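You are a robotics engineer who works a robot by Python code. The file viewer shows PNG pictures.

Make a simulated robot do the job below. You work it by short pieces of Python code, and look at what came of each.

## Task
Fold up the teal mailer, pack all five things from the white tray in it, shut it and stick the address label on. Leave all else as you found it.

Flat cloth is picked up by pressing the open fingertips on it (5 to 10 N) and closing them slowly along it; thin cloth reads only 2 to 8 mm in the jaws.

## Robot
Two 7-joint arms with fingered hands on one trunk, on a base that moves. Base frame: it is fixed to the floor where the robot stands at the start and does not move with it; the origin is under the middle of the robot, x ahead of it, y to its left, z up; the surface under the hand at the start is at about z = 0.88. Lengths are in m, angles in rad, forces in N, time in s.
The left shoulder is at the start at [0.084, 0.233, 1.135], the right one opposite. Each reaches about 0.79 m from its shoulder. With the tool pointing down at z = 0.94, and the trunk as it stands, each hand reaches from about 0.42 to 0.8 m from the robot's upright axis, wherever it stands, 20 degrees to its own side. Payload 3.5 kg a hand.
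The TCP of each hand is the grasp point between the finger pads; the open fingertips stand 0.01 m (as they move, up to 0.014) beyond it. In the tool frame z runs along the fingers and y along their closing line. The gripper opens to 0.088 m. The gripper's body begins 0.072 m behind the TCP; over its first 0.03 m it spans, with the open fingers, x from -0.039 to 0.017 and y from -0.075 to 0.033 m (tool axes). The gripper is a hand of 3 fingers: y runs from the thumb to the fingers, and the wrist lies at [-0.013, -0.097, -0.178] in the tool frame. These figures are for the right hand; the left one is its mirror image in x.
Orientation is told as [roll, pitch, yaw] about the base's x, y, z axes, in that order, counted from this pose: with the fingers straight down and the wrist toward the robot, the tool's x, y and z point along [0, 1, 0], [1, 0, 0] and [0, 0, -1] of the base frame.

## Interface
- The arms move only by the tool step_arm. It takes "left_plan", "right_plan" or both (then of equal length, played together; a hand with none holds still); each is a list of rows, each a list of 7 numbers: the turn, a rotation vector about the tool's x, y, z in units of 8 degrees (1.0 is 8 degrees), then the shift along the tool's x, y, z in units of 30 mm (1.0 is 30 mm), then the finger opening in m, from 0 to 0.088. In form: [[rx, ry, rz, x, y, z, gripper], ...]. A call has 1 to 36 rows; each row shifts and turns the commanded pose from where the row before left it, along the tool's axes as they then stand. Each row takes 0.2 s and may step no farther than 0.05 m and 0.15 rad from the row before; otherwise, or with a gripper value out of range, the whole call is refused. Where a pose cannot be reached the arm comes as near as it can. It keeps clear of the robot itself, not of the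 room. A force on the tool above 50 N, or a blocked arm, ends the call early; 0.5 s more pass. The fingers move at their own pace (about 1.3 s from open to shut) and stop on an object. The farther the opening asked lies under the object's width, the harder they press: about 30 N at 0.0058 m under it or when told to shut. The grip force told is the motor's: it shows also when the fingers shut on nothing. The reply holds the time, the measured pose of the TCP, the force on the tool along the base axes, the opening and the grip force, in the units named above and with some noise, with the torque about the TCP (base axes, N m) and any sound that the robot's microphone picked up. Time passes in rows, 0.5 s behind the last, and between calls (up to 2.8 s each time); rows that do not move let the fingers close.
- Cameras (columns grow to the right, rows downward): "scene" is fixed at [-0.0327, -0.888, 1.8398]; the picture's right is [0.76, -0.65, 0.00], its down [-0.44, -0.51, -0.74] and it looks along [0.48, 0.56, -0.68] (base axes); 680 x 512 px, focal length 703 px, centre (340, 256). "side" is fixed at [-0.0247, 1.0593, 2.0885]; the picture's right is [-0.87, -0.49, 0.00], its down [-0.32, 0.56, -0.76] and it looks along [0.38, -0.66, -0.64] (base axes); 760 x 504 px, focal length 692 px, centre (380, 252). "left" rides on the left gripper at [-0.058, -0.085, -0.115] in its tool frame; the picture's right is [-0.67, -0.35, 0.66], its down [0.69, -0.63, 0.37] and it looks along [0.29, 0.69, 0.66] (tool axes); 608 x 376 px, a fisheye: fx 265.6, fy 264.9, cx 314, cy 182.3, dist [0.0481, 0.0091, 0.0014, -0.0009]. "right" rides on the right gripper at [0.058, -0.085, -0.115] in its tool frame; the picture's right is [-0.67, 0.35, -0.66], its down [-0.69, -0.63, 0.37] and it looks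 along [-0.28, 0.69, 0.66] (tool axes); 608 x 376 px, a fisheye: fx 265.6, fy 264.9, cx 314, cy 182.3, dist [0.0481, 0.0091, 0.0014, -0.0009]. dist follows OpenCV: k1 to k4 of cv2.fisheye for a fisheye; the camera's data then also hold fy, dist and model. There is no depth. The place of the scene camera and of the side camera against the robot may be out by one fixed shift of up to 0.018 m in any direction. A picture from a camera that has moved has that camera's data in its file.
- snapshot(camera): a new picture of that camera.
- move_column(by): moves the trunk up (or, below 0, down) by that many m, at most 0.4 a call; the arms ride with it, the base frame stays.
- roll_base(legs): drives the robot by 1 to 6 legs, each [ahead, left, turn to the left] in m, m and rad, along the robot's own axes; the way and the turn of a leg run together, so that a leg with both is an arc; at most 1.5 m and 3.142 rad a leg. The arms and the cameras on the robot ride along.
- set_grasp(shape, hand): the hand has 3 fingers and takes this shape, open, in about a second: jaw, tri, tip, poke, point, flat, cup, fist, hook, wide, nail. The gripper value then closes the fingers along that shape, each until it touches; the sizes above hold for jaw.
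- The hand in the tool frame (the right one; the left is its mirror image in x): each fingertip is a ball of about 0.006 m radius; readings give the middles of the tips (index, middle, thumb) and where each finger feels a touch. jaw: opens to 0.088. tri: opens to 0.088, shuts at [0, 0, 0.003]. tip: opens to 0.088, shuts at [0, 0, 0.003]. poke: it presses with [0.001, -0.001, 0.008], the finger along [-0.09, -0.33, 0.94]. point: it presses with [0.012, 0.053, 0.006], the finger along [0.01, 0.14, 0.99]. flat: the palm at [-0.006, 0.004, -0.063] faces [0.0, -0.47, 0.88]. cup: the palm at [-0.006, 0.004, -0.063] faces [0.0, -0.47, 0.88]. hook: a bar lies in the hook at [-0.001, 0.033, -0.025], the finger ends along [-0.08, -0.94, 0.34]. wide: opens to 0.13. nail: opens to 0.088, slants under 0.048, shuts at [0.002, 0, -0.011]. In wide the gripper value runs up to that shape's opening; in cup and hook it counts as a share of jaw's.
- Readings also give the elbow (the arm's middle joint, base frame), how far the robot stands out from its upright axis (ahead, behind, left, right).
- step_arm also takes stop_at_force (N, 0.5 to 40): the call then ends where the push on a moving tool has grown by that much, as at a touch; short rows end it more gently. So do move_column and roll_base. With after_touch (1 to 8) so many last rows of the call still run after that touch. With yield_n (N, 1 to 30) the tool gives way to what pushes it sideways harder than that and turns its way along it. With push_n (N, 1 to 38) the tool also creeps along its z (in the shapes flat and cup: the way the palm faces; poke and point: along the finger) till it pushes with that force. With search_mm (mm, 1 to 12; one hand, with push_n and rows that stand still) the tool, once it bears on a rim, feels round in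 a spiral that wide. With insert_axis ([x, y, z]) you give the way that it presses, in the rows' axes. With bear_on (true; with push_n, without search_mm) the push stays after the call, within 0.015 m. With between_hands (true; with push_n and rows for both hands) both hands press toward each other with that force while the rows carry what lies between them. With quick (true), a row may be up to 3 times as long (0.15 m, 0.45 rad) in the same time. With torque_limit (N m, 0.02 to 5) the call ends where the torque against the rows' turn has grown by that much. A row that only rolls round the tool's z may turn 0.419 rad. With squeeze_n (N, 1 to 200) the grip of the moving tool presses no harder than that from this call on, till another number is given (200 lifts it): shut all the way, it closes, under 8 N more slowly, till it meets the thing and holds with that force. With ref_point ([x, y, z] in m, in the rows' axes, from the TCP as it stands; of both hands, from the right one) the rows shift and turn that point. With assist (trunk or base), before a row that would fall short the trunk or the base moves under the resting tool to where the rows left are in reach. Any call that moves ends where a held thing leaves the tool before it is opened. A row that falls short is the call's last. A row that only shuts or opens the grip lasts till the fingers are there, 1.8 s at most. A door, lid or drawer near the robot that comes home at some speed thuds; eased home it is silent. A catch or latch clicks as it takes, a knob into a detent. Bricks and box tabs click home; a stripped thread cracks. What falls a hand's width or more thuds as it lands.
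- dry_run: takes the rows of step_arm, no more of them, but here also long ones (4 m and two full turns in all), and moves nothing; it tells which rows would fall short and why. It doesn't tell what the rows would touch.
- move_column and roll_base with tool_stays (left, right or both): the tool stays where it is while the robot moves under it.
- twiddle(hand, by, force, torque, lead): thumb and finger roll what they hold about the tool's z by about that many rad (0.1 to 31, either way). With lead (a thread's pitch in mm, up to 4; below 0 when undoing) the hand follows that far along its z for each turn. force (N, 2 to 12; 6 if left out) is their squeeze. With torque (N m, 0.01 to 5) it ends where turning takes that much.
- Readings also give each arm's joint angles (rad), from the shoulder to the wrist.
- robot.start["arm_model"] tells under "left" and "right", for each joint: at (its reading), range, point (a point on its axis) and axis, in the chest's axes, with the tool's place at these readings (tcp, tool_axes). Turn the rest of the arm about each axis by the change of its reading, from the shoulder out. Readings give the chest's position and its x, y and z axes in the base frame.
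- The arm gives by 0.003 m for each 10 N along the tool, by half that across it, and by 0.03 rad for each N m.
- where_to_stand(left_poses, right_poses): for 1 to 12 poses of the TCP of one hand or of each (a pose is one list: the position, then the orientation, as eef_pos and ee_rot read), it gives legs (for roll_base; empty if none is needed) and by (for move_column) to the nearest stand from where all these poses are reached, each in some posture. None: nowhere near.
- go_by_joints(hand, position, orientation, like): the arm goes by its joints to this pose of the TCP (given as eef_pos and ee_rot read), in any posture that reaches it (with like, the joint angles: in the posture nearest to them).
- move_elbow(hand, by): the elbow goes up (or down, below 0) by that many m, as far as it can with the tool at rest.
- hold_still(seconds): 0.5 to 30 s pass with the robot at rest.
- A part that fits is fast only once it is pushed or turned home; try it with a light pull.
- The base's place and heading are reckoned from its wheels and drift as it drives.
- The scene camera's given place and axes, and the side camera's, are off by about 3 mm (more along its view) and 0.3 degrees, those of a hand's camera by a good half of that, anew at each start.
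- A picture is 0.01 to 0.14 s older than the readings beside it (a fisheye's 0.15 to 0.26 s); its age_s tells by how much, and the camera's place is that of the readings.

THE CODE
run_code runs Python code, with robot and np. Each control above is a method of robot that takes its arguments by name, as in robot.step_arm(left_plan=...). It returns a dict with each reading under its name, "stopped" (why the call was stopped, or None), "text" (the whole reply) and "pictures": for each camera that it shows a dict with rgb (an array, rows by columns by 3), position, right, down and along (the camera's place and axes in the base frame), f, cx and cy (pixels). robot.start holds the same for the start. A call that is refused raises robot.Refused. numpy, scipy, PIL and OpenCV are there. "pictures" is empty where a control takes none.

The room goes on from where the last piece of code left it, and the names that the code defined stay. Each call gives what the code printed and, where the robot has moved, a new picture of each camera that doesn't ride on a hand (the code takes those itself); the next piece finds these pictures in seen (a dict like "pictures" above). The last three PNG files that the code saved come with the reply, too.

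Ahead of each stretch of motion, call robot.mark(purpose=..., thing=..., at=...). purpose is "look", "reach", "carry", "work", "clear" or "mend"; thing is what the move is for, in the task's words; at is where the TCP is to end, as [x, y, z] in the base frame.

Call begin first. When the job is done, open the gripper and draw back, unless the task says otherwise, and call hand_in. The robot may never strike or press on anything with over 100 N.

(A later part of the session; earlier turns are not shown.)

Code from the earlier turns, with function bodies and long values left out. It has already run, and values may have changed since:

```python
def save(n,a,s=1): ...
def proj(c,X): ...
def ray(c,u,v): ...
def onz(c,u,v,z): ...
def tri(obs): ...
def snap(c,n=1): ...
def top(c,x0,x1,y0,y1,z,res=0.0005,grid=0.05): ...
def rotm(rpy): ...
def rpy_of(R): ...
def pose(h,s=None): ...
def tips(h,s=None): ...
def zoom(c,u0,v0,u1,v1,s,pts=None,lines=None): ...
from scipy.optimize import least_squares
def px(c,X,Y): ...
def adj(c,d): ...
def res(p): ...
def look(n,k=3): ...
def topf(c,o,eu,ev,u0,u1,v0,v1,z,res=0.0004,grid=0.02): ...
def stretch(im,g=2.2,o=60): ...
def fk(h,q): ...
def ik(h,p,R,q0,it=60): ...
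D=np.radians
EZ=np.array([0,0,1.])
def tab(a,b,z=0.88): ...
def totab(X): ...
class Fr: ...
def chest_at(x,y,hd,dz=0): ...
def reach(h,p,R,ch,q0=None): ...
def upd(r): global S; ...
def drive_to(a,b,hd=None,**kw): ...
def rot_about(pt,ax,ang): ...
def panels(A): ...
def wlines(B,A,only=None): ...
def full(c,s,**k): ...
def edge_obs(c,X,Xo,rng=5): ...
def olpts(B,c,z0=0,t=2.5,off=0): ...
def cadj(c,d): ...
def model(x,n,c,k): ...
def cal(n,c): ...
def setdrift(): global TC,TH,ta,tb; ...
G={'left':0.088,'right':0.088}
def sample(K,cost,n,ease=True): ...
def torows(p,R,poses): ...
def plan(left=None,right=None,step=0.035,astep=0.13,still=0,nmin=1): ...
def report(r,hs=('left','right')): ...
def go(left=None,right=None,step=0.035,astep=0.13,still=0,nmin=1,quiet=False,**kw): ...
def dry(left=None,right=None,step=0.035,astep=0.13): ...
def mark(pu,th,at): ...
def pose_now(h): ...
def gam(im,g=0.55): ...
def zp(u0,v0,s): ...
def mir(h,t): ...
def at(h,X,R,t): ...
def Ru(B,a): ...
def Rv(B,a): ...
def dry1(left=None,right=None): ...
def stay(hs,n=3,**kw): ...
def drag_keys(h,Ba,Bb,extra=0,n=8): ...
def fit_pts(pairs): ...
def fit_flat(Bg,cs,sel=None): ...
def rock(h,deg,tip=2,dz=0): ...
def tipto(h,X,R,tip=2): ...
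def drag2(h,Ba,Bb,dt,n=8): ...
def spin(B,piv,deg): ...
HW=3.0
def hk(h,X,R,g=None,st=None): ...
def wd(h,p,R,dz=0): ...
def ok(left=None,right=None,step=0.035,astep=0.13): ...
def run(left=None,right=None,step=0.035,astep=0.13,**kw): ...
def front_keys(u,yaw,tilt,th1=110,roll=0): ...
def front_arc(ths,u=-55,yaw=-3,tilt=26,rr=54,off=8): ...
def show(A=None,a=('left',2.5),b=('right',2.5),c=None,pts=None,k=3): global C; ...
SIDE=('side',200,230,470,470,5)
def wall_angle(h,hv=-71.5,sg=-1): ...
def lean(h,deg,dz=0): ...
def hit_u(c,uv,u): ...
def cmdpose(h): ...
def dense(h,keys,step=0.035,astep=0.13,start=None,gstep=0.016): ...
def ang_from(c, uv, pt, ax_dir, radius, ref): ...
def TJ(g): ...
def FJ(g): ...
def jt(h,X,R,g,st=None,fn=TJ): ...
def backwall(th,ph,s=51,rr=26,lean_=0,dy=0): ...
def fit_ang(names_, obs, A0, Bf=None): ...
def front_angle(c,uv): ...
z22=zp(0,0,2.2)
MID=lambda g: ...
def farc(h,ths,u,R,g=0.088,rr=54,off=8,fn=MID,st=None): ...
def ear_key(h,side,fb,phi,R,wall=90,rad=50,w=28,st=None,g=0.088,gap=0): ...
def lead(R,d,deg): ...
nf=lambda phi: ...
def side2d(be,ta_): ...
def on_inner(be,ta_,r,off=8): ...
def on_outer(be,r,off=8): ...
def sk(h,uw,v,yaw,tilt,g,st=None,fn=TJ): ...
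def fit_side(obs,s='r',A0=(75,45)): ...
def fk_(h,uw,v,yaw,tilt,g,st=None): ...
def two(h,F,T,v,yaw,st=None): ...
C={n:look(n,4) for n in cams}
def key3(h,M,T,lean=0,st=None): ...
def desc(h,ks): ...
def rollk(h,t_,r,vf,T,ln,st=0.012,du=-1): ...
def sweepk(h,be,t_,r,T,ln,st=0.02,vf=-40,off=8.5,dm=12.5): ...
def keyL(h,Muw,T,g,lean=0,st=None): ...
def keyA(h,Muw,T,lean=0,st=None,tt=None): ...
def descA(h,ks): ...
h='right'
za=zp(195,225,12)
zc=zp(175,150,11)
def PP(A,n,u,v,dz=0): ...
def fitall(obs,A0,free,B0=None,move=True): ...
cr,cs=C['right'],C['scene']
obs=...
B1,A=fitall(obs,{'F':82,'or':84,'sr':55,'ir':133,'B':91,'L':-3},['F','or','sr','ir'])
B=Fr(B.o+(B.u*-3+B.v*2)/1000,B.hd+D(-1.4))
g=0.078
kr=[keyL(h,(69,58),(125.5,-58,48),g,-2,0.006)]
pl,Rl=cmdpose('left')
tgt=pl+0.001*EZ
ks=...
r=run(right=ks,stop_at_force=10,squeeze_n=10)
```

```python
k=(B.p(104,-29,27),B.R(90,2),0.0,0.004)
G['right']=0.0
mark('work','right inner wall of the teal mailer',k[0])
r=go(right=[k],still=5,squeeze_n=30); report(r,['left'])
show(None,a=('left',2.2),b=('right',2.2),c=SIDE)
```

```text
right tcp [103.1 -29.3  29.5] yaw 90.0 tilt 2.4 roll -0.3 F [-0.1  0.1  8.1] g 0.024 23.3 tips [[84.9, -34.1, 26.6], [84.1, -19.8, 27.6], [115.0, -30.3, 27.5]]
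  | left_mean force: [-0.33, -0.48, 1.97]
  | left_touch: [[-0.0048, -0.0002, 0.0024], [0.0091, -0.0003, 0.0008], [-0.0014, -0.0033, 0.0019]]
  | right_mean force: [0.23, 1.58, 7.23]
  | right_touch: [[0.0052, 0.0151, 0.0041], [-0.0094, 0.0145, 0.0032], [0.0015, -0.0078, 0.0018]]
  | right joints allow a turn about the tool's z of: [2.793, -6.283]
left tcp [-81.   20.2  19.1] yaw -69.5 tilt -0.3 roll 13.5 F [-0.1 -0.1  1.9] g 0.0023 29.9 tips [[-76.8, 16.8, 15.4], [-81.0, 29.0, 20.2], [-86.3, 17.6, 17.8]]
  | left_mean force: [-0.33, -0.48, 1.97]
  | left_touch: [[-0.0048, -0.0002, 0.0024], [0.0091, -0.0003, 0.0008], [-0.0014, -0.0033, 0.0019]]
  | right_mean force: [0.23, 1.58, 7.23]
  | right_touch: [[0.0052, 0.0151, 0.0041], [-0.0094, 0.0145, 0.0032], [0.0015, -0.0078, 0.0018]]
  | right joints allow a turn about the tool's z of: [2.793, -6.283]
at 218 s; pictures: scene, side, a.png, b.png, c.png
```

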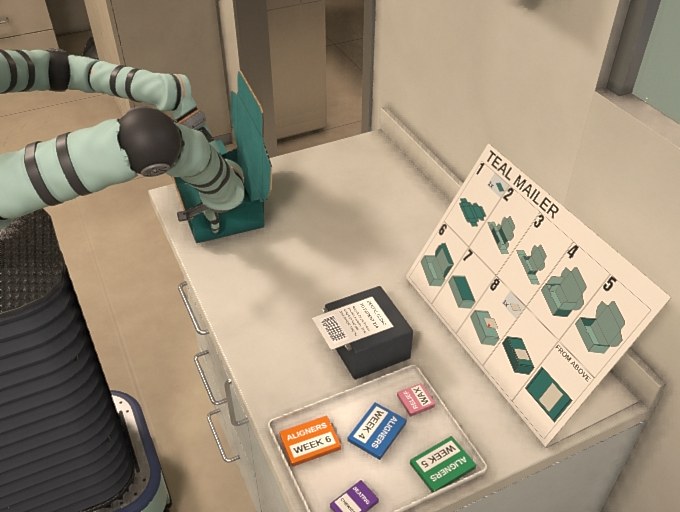

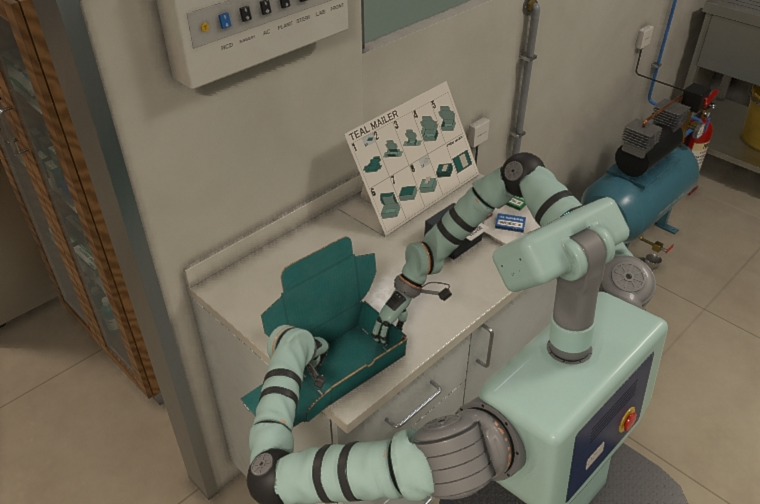

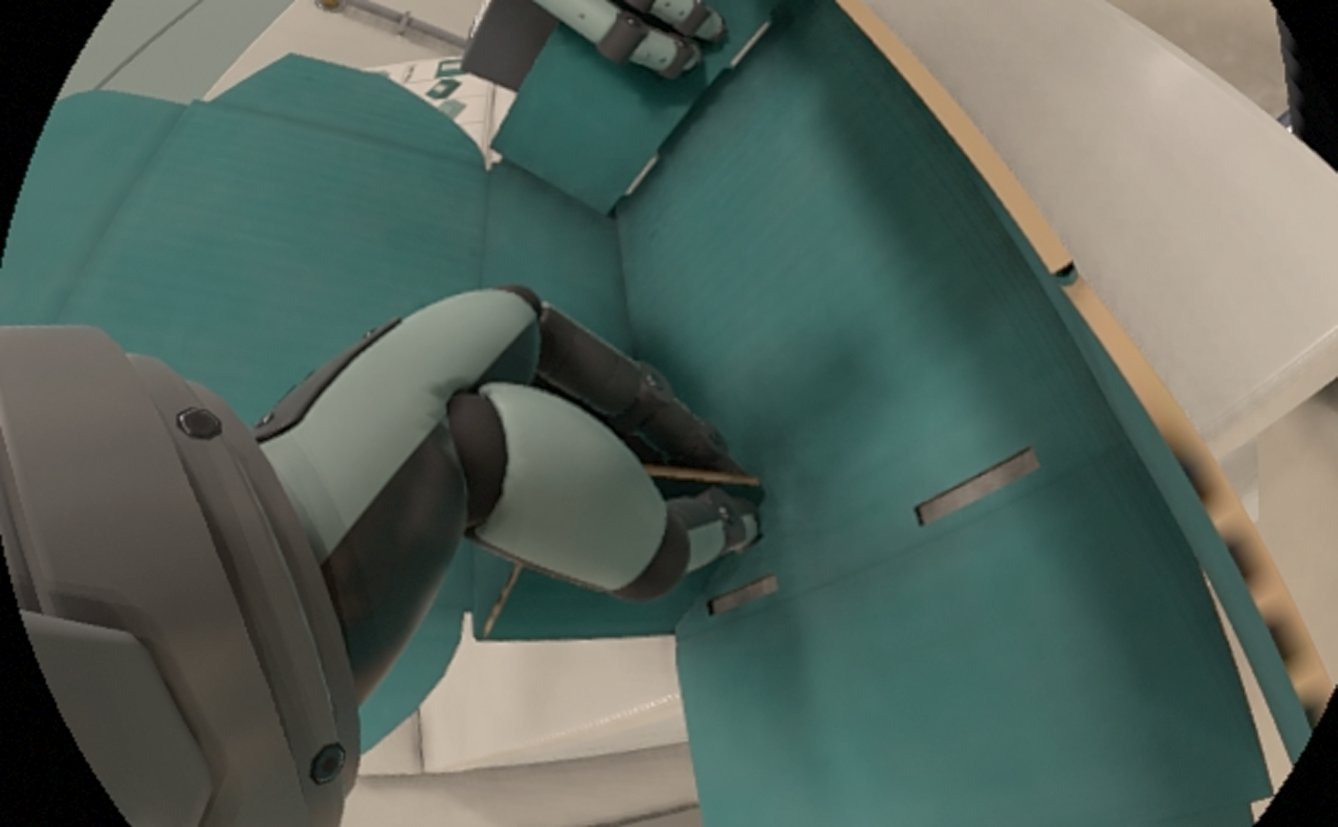

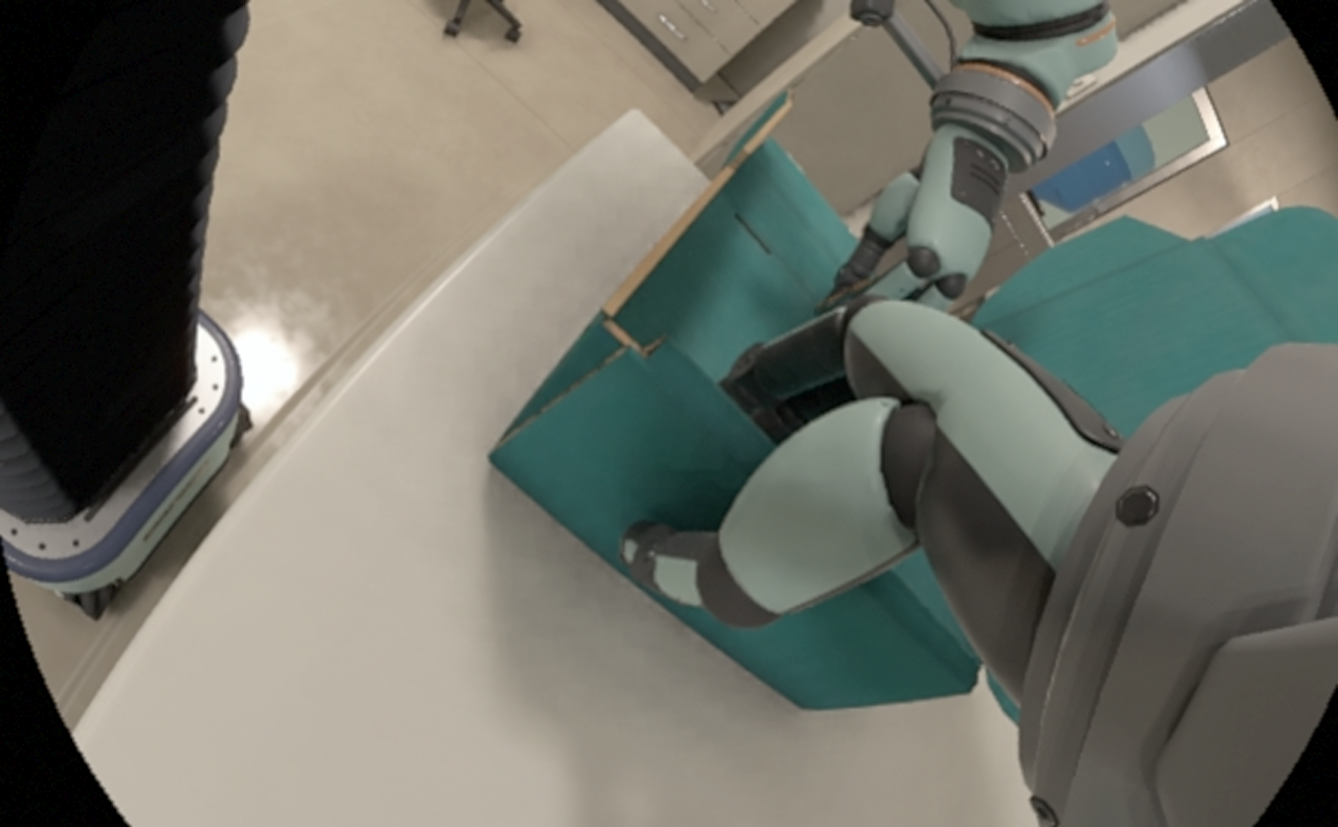

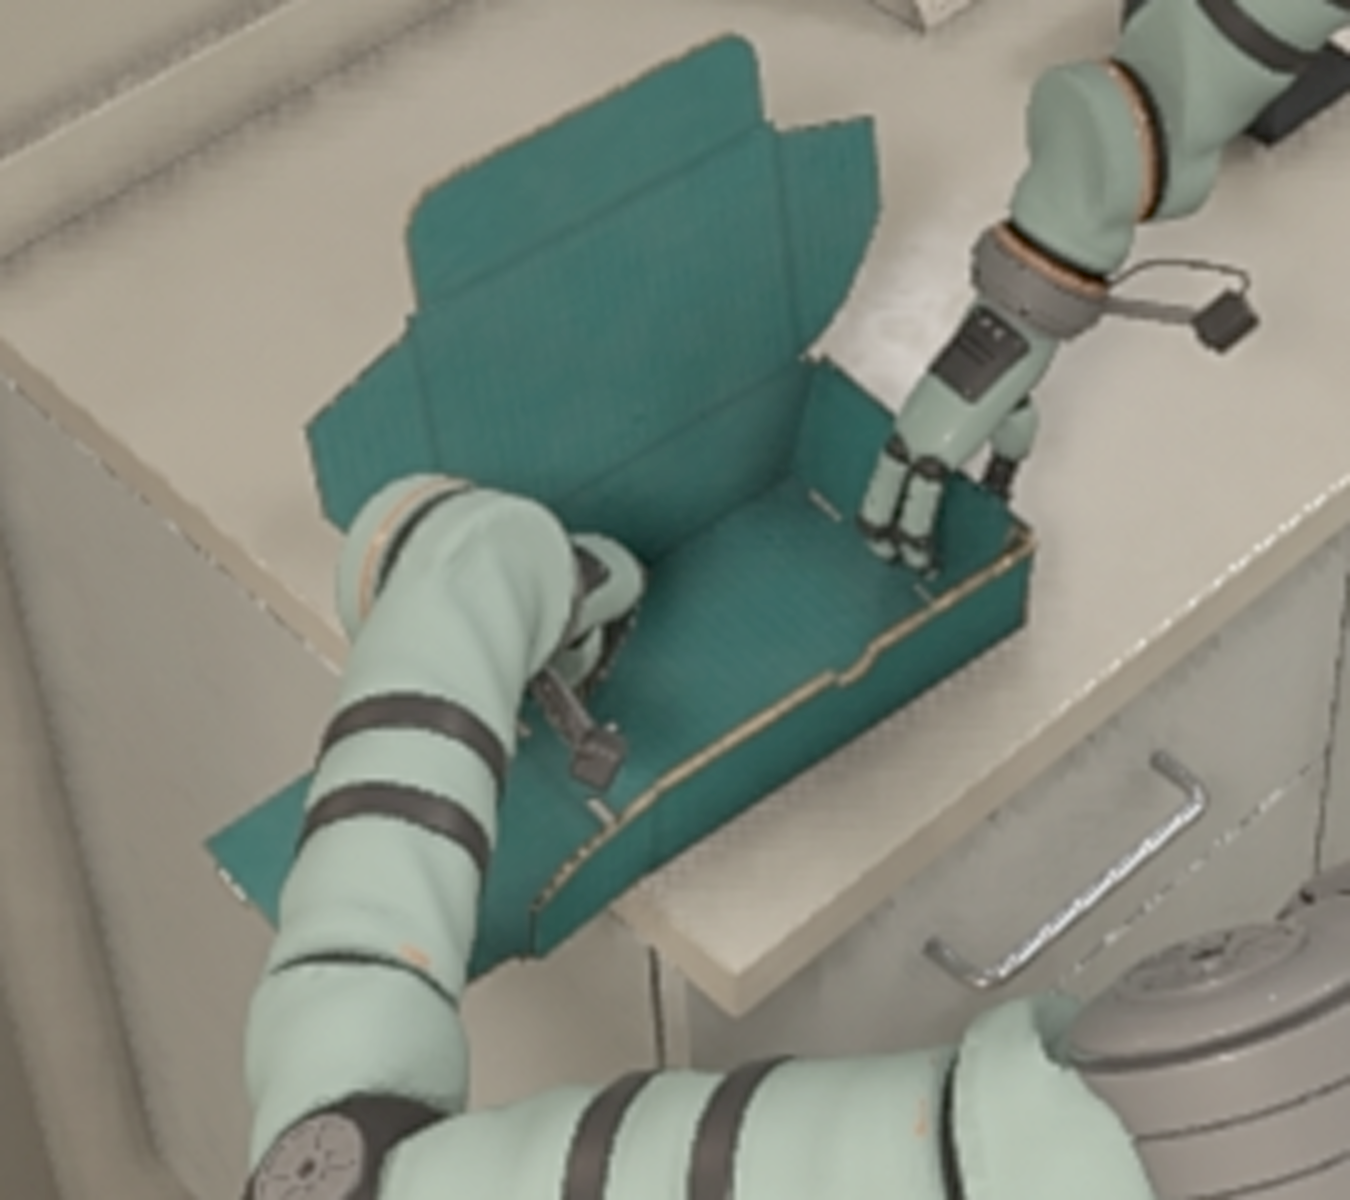

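```python
for n in ('left','right','side'): C[n]=look(n,6)
save('a.png',gam(zoom(C['left'],255,0,375,115,9),0.5))
save('b.png',gam(zoom(C['right'],215,120,345,225,9),0.5))
save('c.png',gam(zoom(C['side'],340,285,420,365,13),0.5))
```

```text
at 218 s; pictures: a.png, b.png, c.png
```

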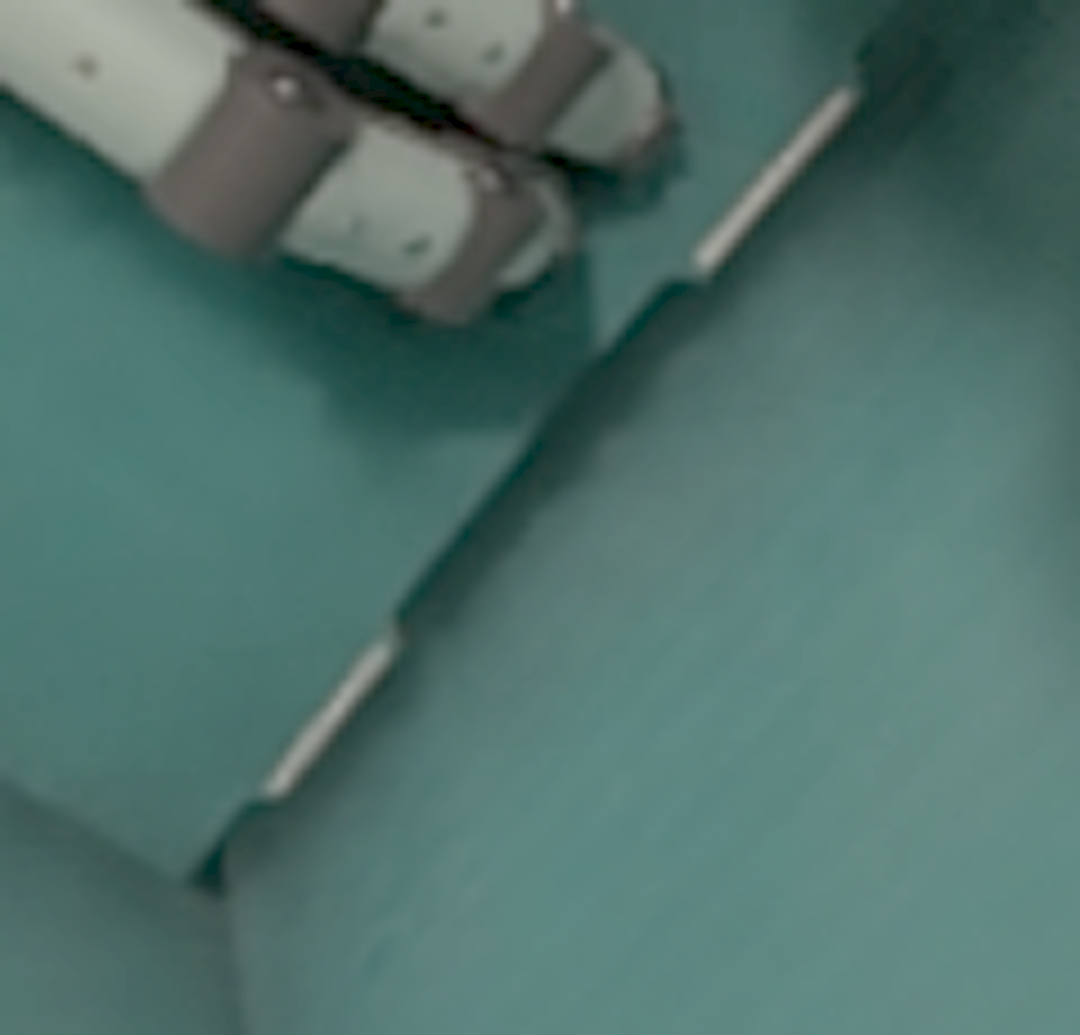

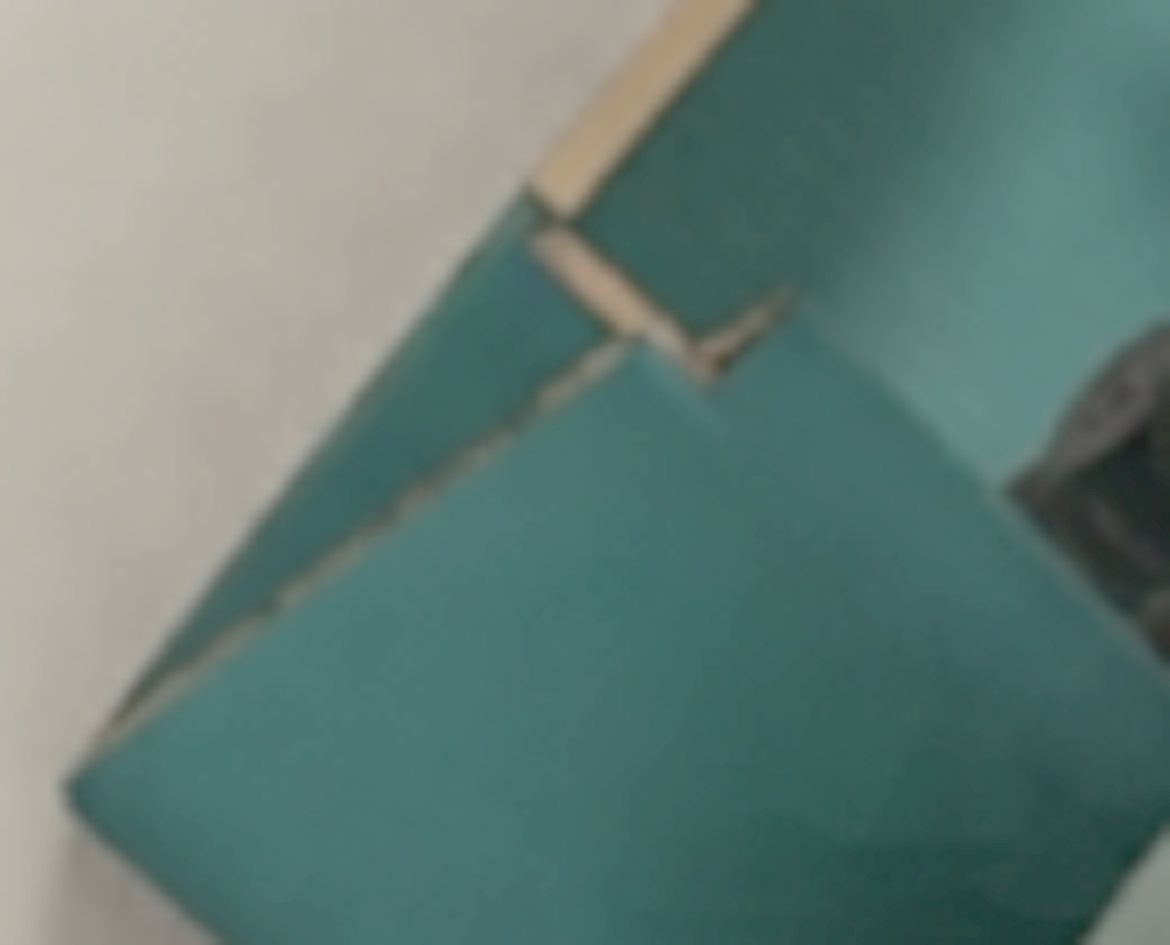

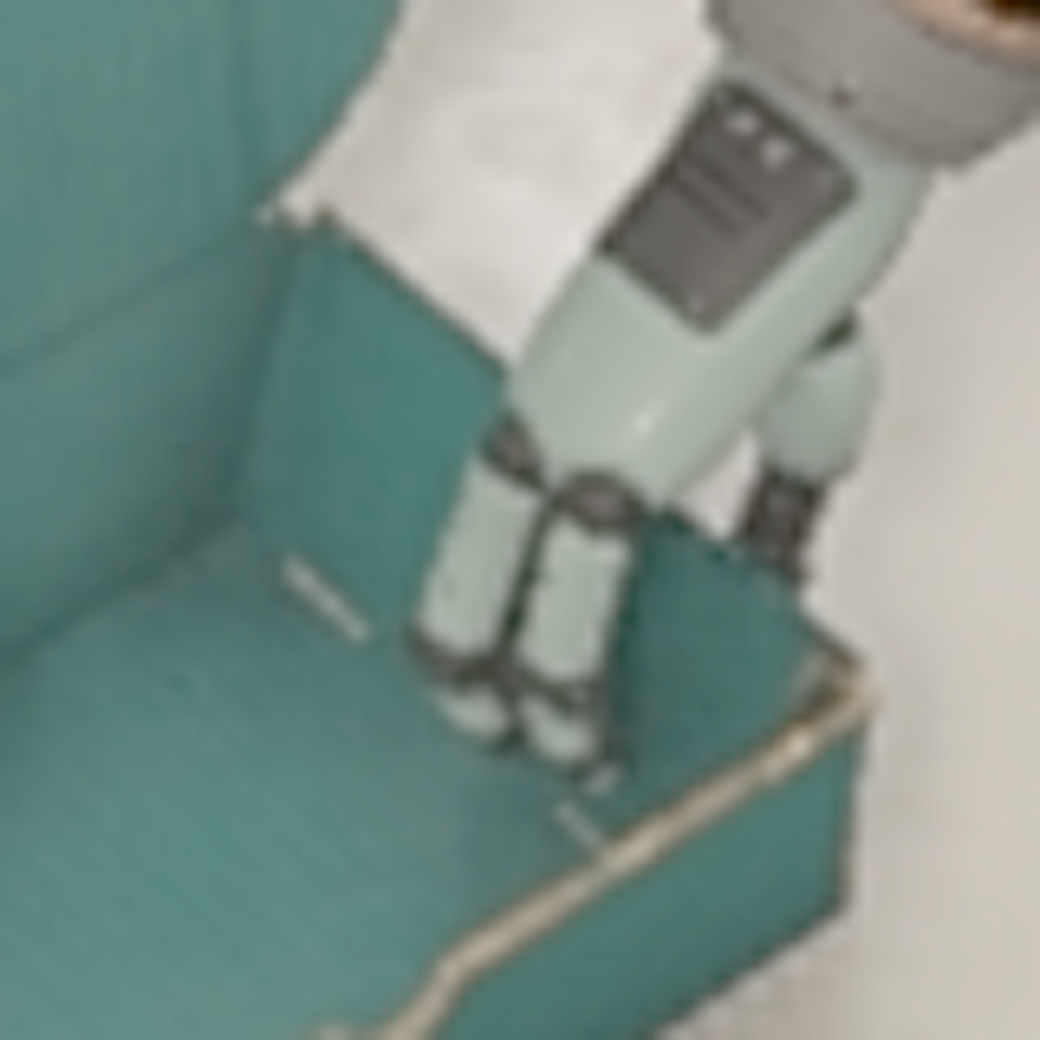

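```python
za=zp(255,0,9); zb=zp(215,120,9); cl,cr,csd=C['left'],C['right'],C['side']; zc=zp(340,285,13)
obsR=[(cr,zb(68,790),('or',108,-73,-1.5)),(cr,zb(635,338),('or',174,-73,-1.5)),(cr,zb(718,378),('sr',174,-69,-1.5)),(cr,zb(795,298),('sr',181,-69,-1.5)),
      (cr,zb(548,205),('F',106,-136)),(cr,z22(803,708),('or',108,73,-1.5)),(cr,z22(972,690),('or',174,73,-1.5)),(cr,z22(736,214),('floor',-102,-52,1.5)),(cr,z22(772,252),('floor',-102,-23,1.5))]
BR,A=fitall(obsR,{'F':82,'or':88,'sr':55,'ir':170,'B':86,'L':-3},['F','or','sr'])
obsL=[(cl,za(703,268),('ir',246.5,-23,-1.5)),(cl,za(850,92),('ir',246.5,-52,-1.5)),(cl,za(385,645),('ir',246.5,23,-1.5)),(cl,za(272,792),('ir',246.5,52,-1.5)),(cl,za(190,875),('ir',243.5,65.5,-1.5)),
      (cl,z22(493,146),('ir',181,69,-1.5)),(cl,z22(920,516),('floor',-102,-23,1.5)),(cl,z22(1036,458),('floor',-102,-52,1.5)),(cl,z22(777,582),('floor',-102,23,1.5)),(cl,z22(709,608),('floor',-102,52,1.5)),(cl,z22(617,213),('floor',93,70,1.5))][:-1]
BL,A2=fitall(obsL,dict(A),['sr','ir'])
print(PP(A2,'ir',246.5,0).round(1),PP(A2,'ir',181,0).round(1),PP(A,'ir',181,0).round(1),[BR.inv(t).round(1) for t in tips('right')])
save('a.png',gam(zoom(cr,215,120,345,225,9,lines=wlines(BR,dict(A,efr=90),only=['F','or','sr','efr'])),0.5))
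save('b.png',gam(zoom(cl,200,0,375,125,7,lines=wlines(BL,A2,only=['or','sr','ir','slotr1','slotr-1','B','floor'])),0.5))
```

```text
shift [-0.6  0.7  0.8] {'F': np.float64(82.5), 'or': np.float64(88.4), 'sr': np.float64(80.4)} res [[-0.9, -0.2], [-0.4, 0.9], [0.3, -0.2], [-0.6, -1.5], [0.1, -0.1], [2.7, 0.1], [2.2, 0.5], [0.4, 0.1], [-0.4, 0.3]]
shift [ 1.8 -3.   0.9] {'sr': np.float64(66.9), 'ir': np.float64(162.0)} res [[-2.1, 2.5], [3.2, -3.1], [3.0, -2.6], [-0.7, 1.9], [-0.9, 0.2], [-2.3, 1.1], [-0.4, 0.1], [-0.1, -0.9], [-0.7, -0.0], [-0.3, 0.8]]
[81.5  0.  10.2] [103.5   0.   71.9] [102.9   0.   70.3] [array([ 85.1, -35.9,  26.6]), array([ 84.4, -21.6,  27.6]), array([115.2, -32.5,  27.5])]
at 218 s; pictures: a.png, b.png
```

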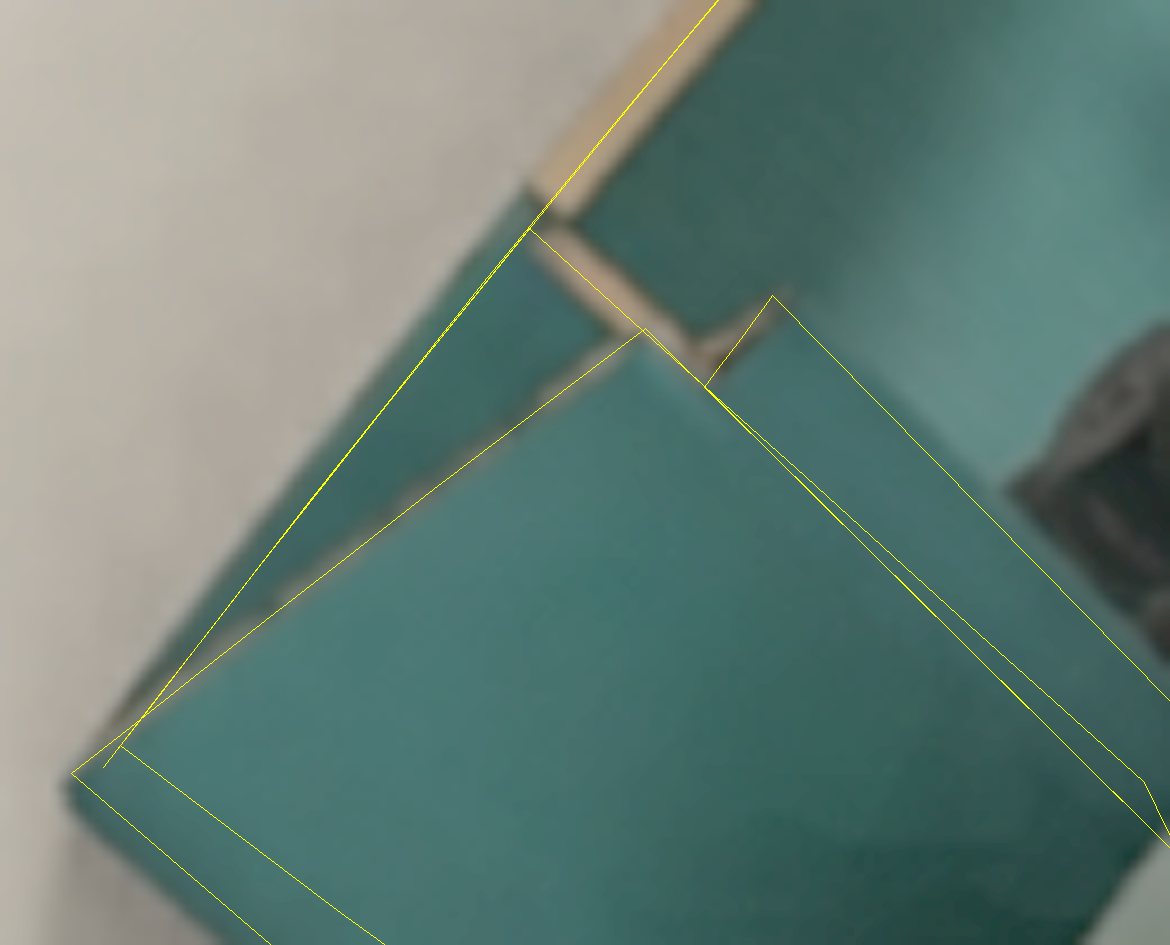

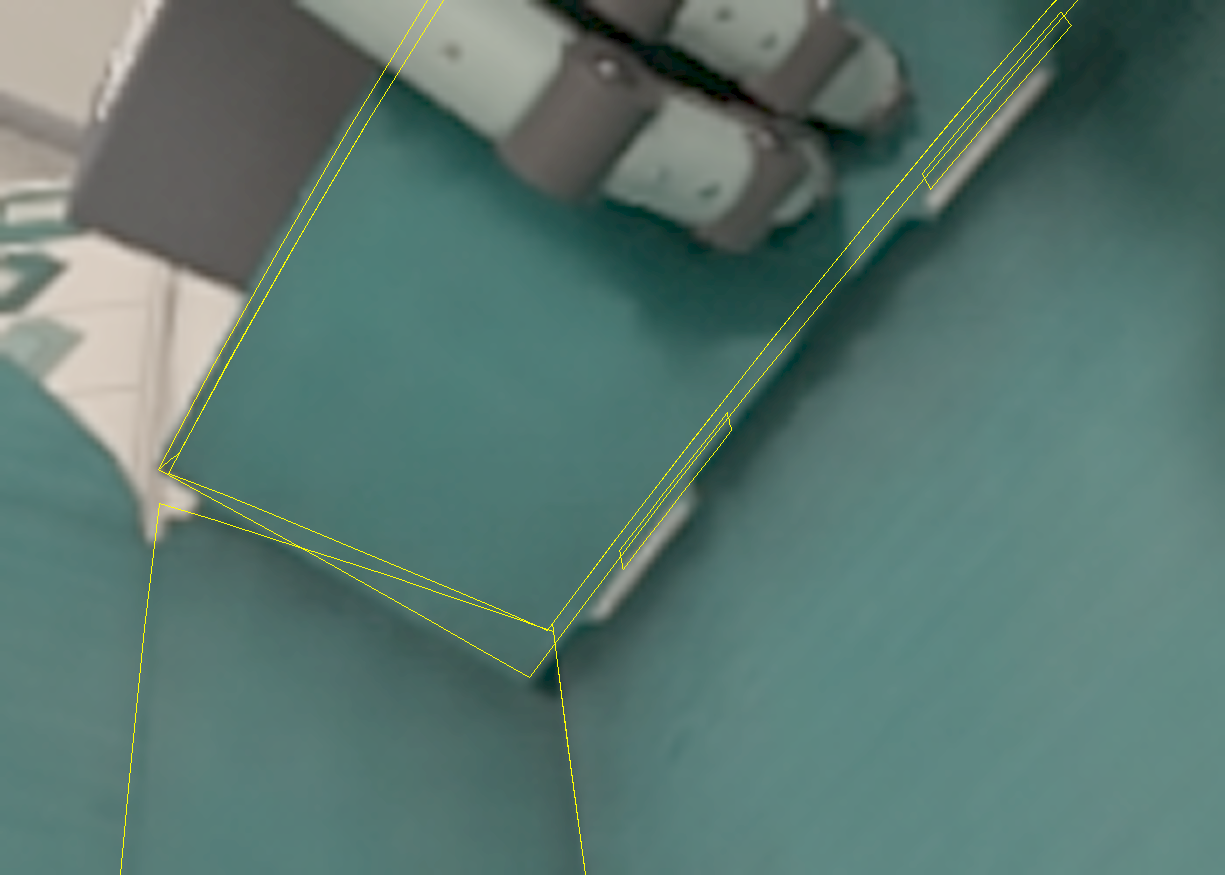

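```python
B=Fr(B.o+(B.u*0+B.v*0)/1000,B.hd+D(0.8))
p,R=pose('right'); q=B.inv(p); print(q)
k=(B.p(q[0]+0.5,q[1],q[2]+2),B.R(89.5,11),0.0,0.003)
mark('work','right inner wall of the teal mailer',k[0])
r=go(right=[k],still=3,astep=0.06); report(r,['left'])
show(None,a=('left',200,0,375,125,7),b=('right',2.2),c=None)
```

```text
[102.6387 -30.7056  29.5   ]
right tcp [104.2 -29.6  31.9] yaw 89.6 tilt 10.6 roll 0.1 F [ 0.7 -1.2  1. ] g 0.0177 29.7 tips [[89.1, -33.8, 31.8], [87.1, -20.6, 31.8], [114.5, -28.1, 29.2]]
  | left_mean force: [-0.72, 0.03, 2.03]
  | left_touch: [[-0.0041, 0.0002, 0.0018], [0.0098, -0.0005, 0.0008], [-0.0003, -0.0029, 0.002]]
  | right_mean force: [0.58, 0.44, 1.1]
  | right_touch: [[0.0053, 0.0121, 0.0025], [-0.0093, 0.0125, 0.0032], [-0.0016, -0.0082, 0.0017]]
  | right joints allow a turn about the tool's z of: [2.094, -4.712]
left tcp [-80.7  21.5  19.2] yaw -70.3 tilt -0.3 roll 13.5 F [-0.5  1.2  2.1] g 0.0022 29.8 tips [[-76.6, 18.1, 15.5], [-80.6, 30.3, 20.3], [-86.0, 19.0, 17.9]]
  | left_mean force: [-0.72, 0.03, 2.03]
  | left_touch: [[-0.0041, 0.0002, 0.0018], [0.0098, -0.0005, 0.0008], [-0.0003, -0.0029, 0.002]]
  | right_mean force: [0.58, 0.44, 1.1]
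  | right_touch: [[0.0053, 0.0121, 0.0025], [-0.0093, 0.0125, 0.0032], [-0.0016, -0.0082, 0.0017]]
  | right joints allow a turn about the tool's z of: [2.094, -4.712]
at 220 s; pictures: scene, side, a.png, b.png
```

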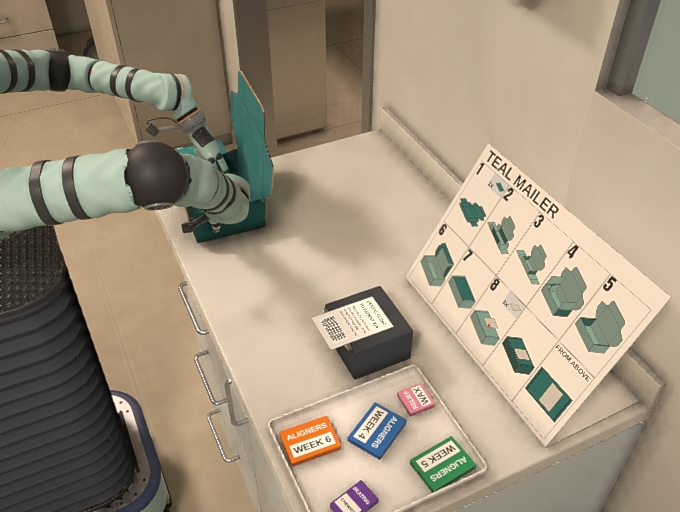

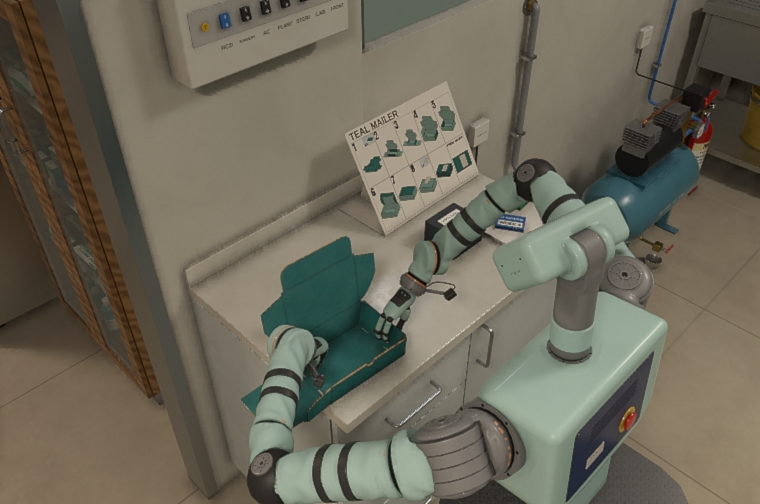

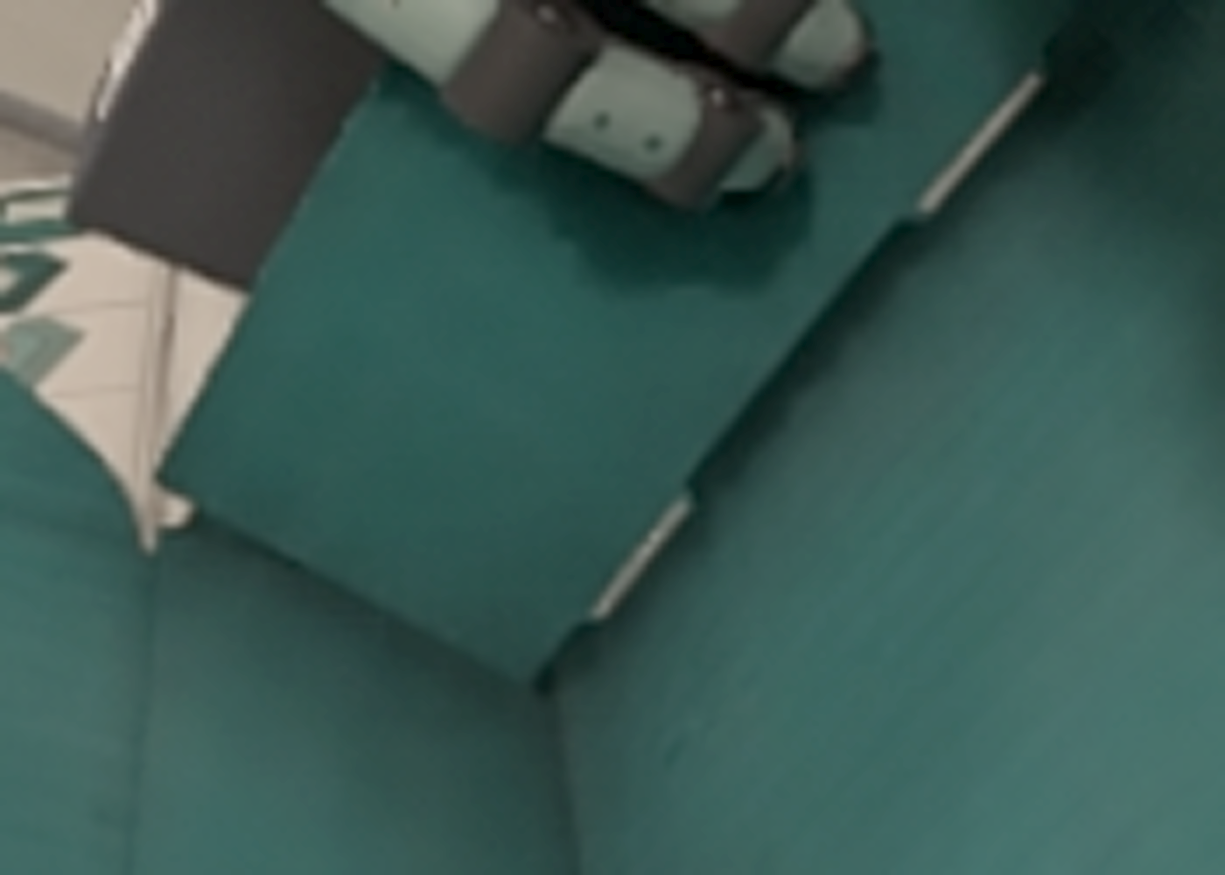

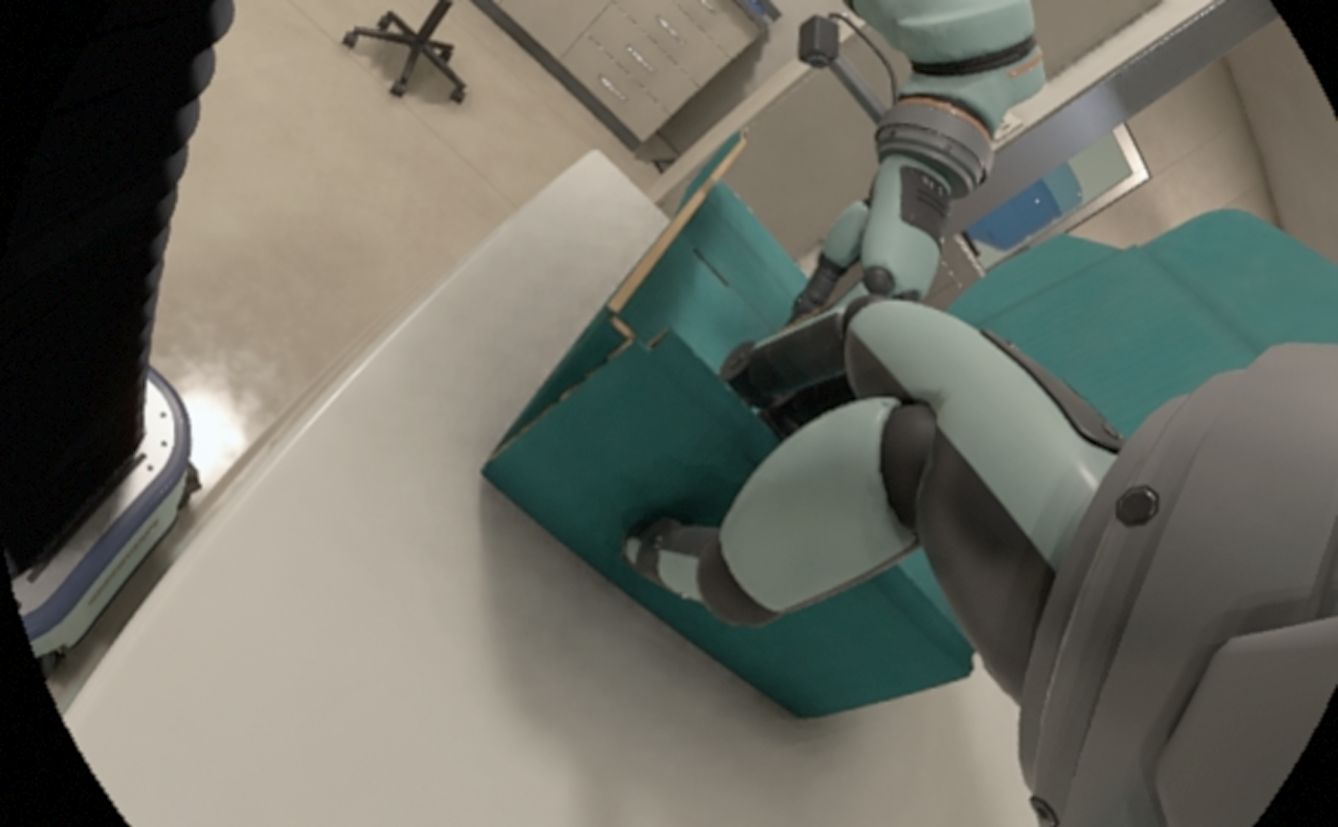

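```python
k=(B.p(104.3,-27,16),B.R(89.5,-5),0.0,0.006)
mark('work','right inner wall of the teal mailer',k[0])
r=go(right=[k],squeeze_n=4)
k=(B.p(104.3,-27,18),B.R(89.5,12),0.0,0.006)
stay(['right'],2,squeeze_n=200)
r=go(right=[k],astep=0.07,still=2); report(r,['left'])
show(None,a=('left',200,0,375,125,7),b=('right',2.2),c=('side',340,285,420,365,13))
```

```text
right tcp [101.4 -28.2  19.2] yaw 89.7 tilt -4.6 roll -0.1 F [-3.2 -1.6  9.5] g 0.0242 4.1 tips [[84.8, -32.1, 15.1], [84.1, -19.1, 14.6], [116.9, -30.3, 19.0]]
  | left_touch: [[-0.0053, -0.0004, 0.0018], [0.009, -0.0018, 0.0013], [-0.0012, -0.0029, 0.0021]]
  | right_touch: [[0.0038, 0.0139, 0.0042], [-0.0091, 0.0144, 0.0041], [0.0021, -0.0107, 0.0029]]
  | right joints allow a turn about the tool's z of: [2.618, -3.142]
right tcp [103.1 -26.2  17.7] yaw 89.2 tilt -4.9 roll -0.2 F [0.9 2.6 4.8] g 0.0165 30.2 tips [[90.8, -39.7, 15.0], [90.0, -18.3, 14.8], [114.4, -29.5, 18.3]]
  | left_mean force: [-0.45, -0.08, 1.57]
  | left_touch: [[-0.0047, -0.0005, 0.0017], [0.0085, -0.001, 0.0011], [-0.0005, -0.0028, 0.0022]]
  | right_mean force: [0.43, 0.3, 6.15]
  | right_touch: [[0.014, 0.0085, 0.0035], [-0.0088, 0.0101, 0.0032], [0.0026, -0.0078, 0.0002]]
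  | right joints allow a turn about the tool's z of: [2.618, -3.142]
right tcp [105.9 -28.7  17.2] yaw 90.1 tilt 11.6 roll 0.1 F [ 1.4 -1.5  0.7] g 0.0165 29.6 tips [[91.3, -32.3, 17.0], [90.9, -20.4, 17.0], [112.9, -29.5, 16.5]]
  | left_mean force: [0.83, 0.77, 1.0]
  | left_touch: [[-0.0049, -0.0001, 0.0018], [0.0082, -0.0009, -0.0004], [-0.0016, -0.0033, 0.0018]]
  | right_mean force: [-1.39, -0.93, 0.54]
  | right_touch: [[0.0038, 0.0111, 0.0031], [-0.0083, 0.011, 0.0022], [0.0016, -0.0037, 0.0003]]
  | right joints allow a turn about the tool's z of: [2.269, -4.712]
left tcp [-80.   20.2  18.8] yaw -70.2 tilt -0.3 roll 13.5 F [-0.4  0.9  1.4] g 0.0026 29.6 tips [[-75.9, 16.8, 15.1], [-82.4, 29.3, 20.8], [-85.7, 16.2, 17.2]]
  | left_mean force: [0.83, 0.77, 1.0]
  | left_touch: [[-0.0049, -0.0001, 0.0018], [0.0082, -0.0009, -0.0004], [-0.0016, -0.0033, 0.0018]]
  | right_mean force: [-1.39, -0.93, 0.54]
  | right_touch: [[0.0038, 0.0111, 0.0031], [-0.0083, 0.011, 0.0022], [0.0016, -0.0037, 0.0003]]
  | right joints allow a turn about the tool's z of: [2.269, -4.712]
at 224 s; pictures: scene, side, a.png, b.png, c.png
```

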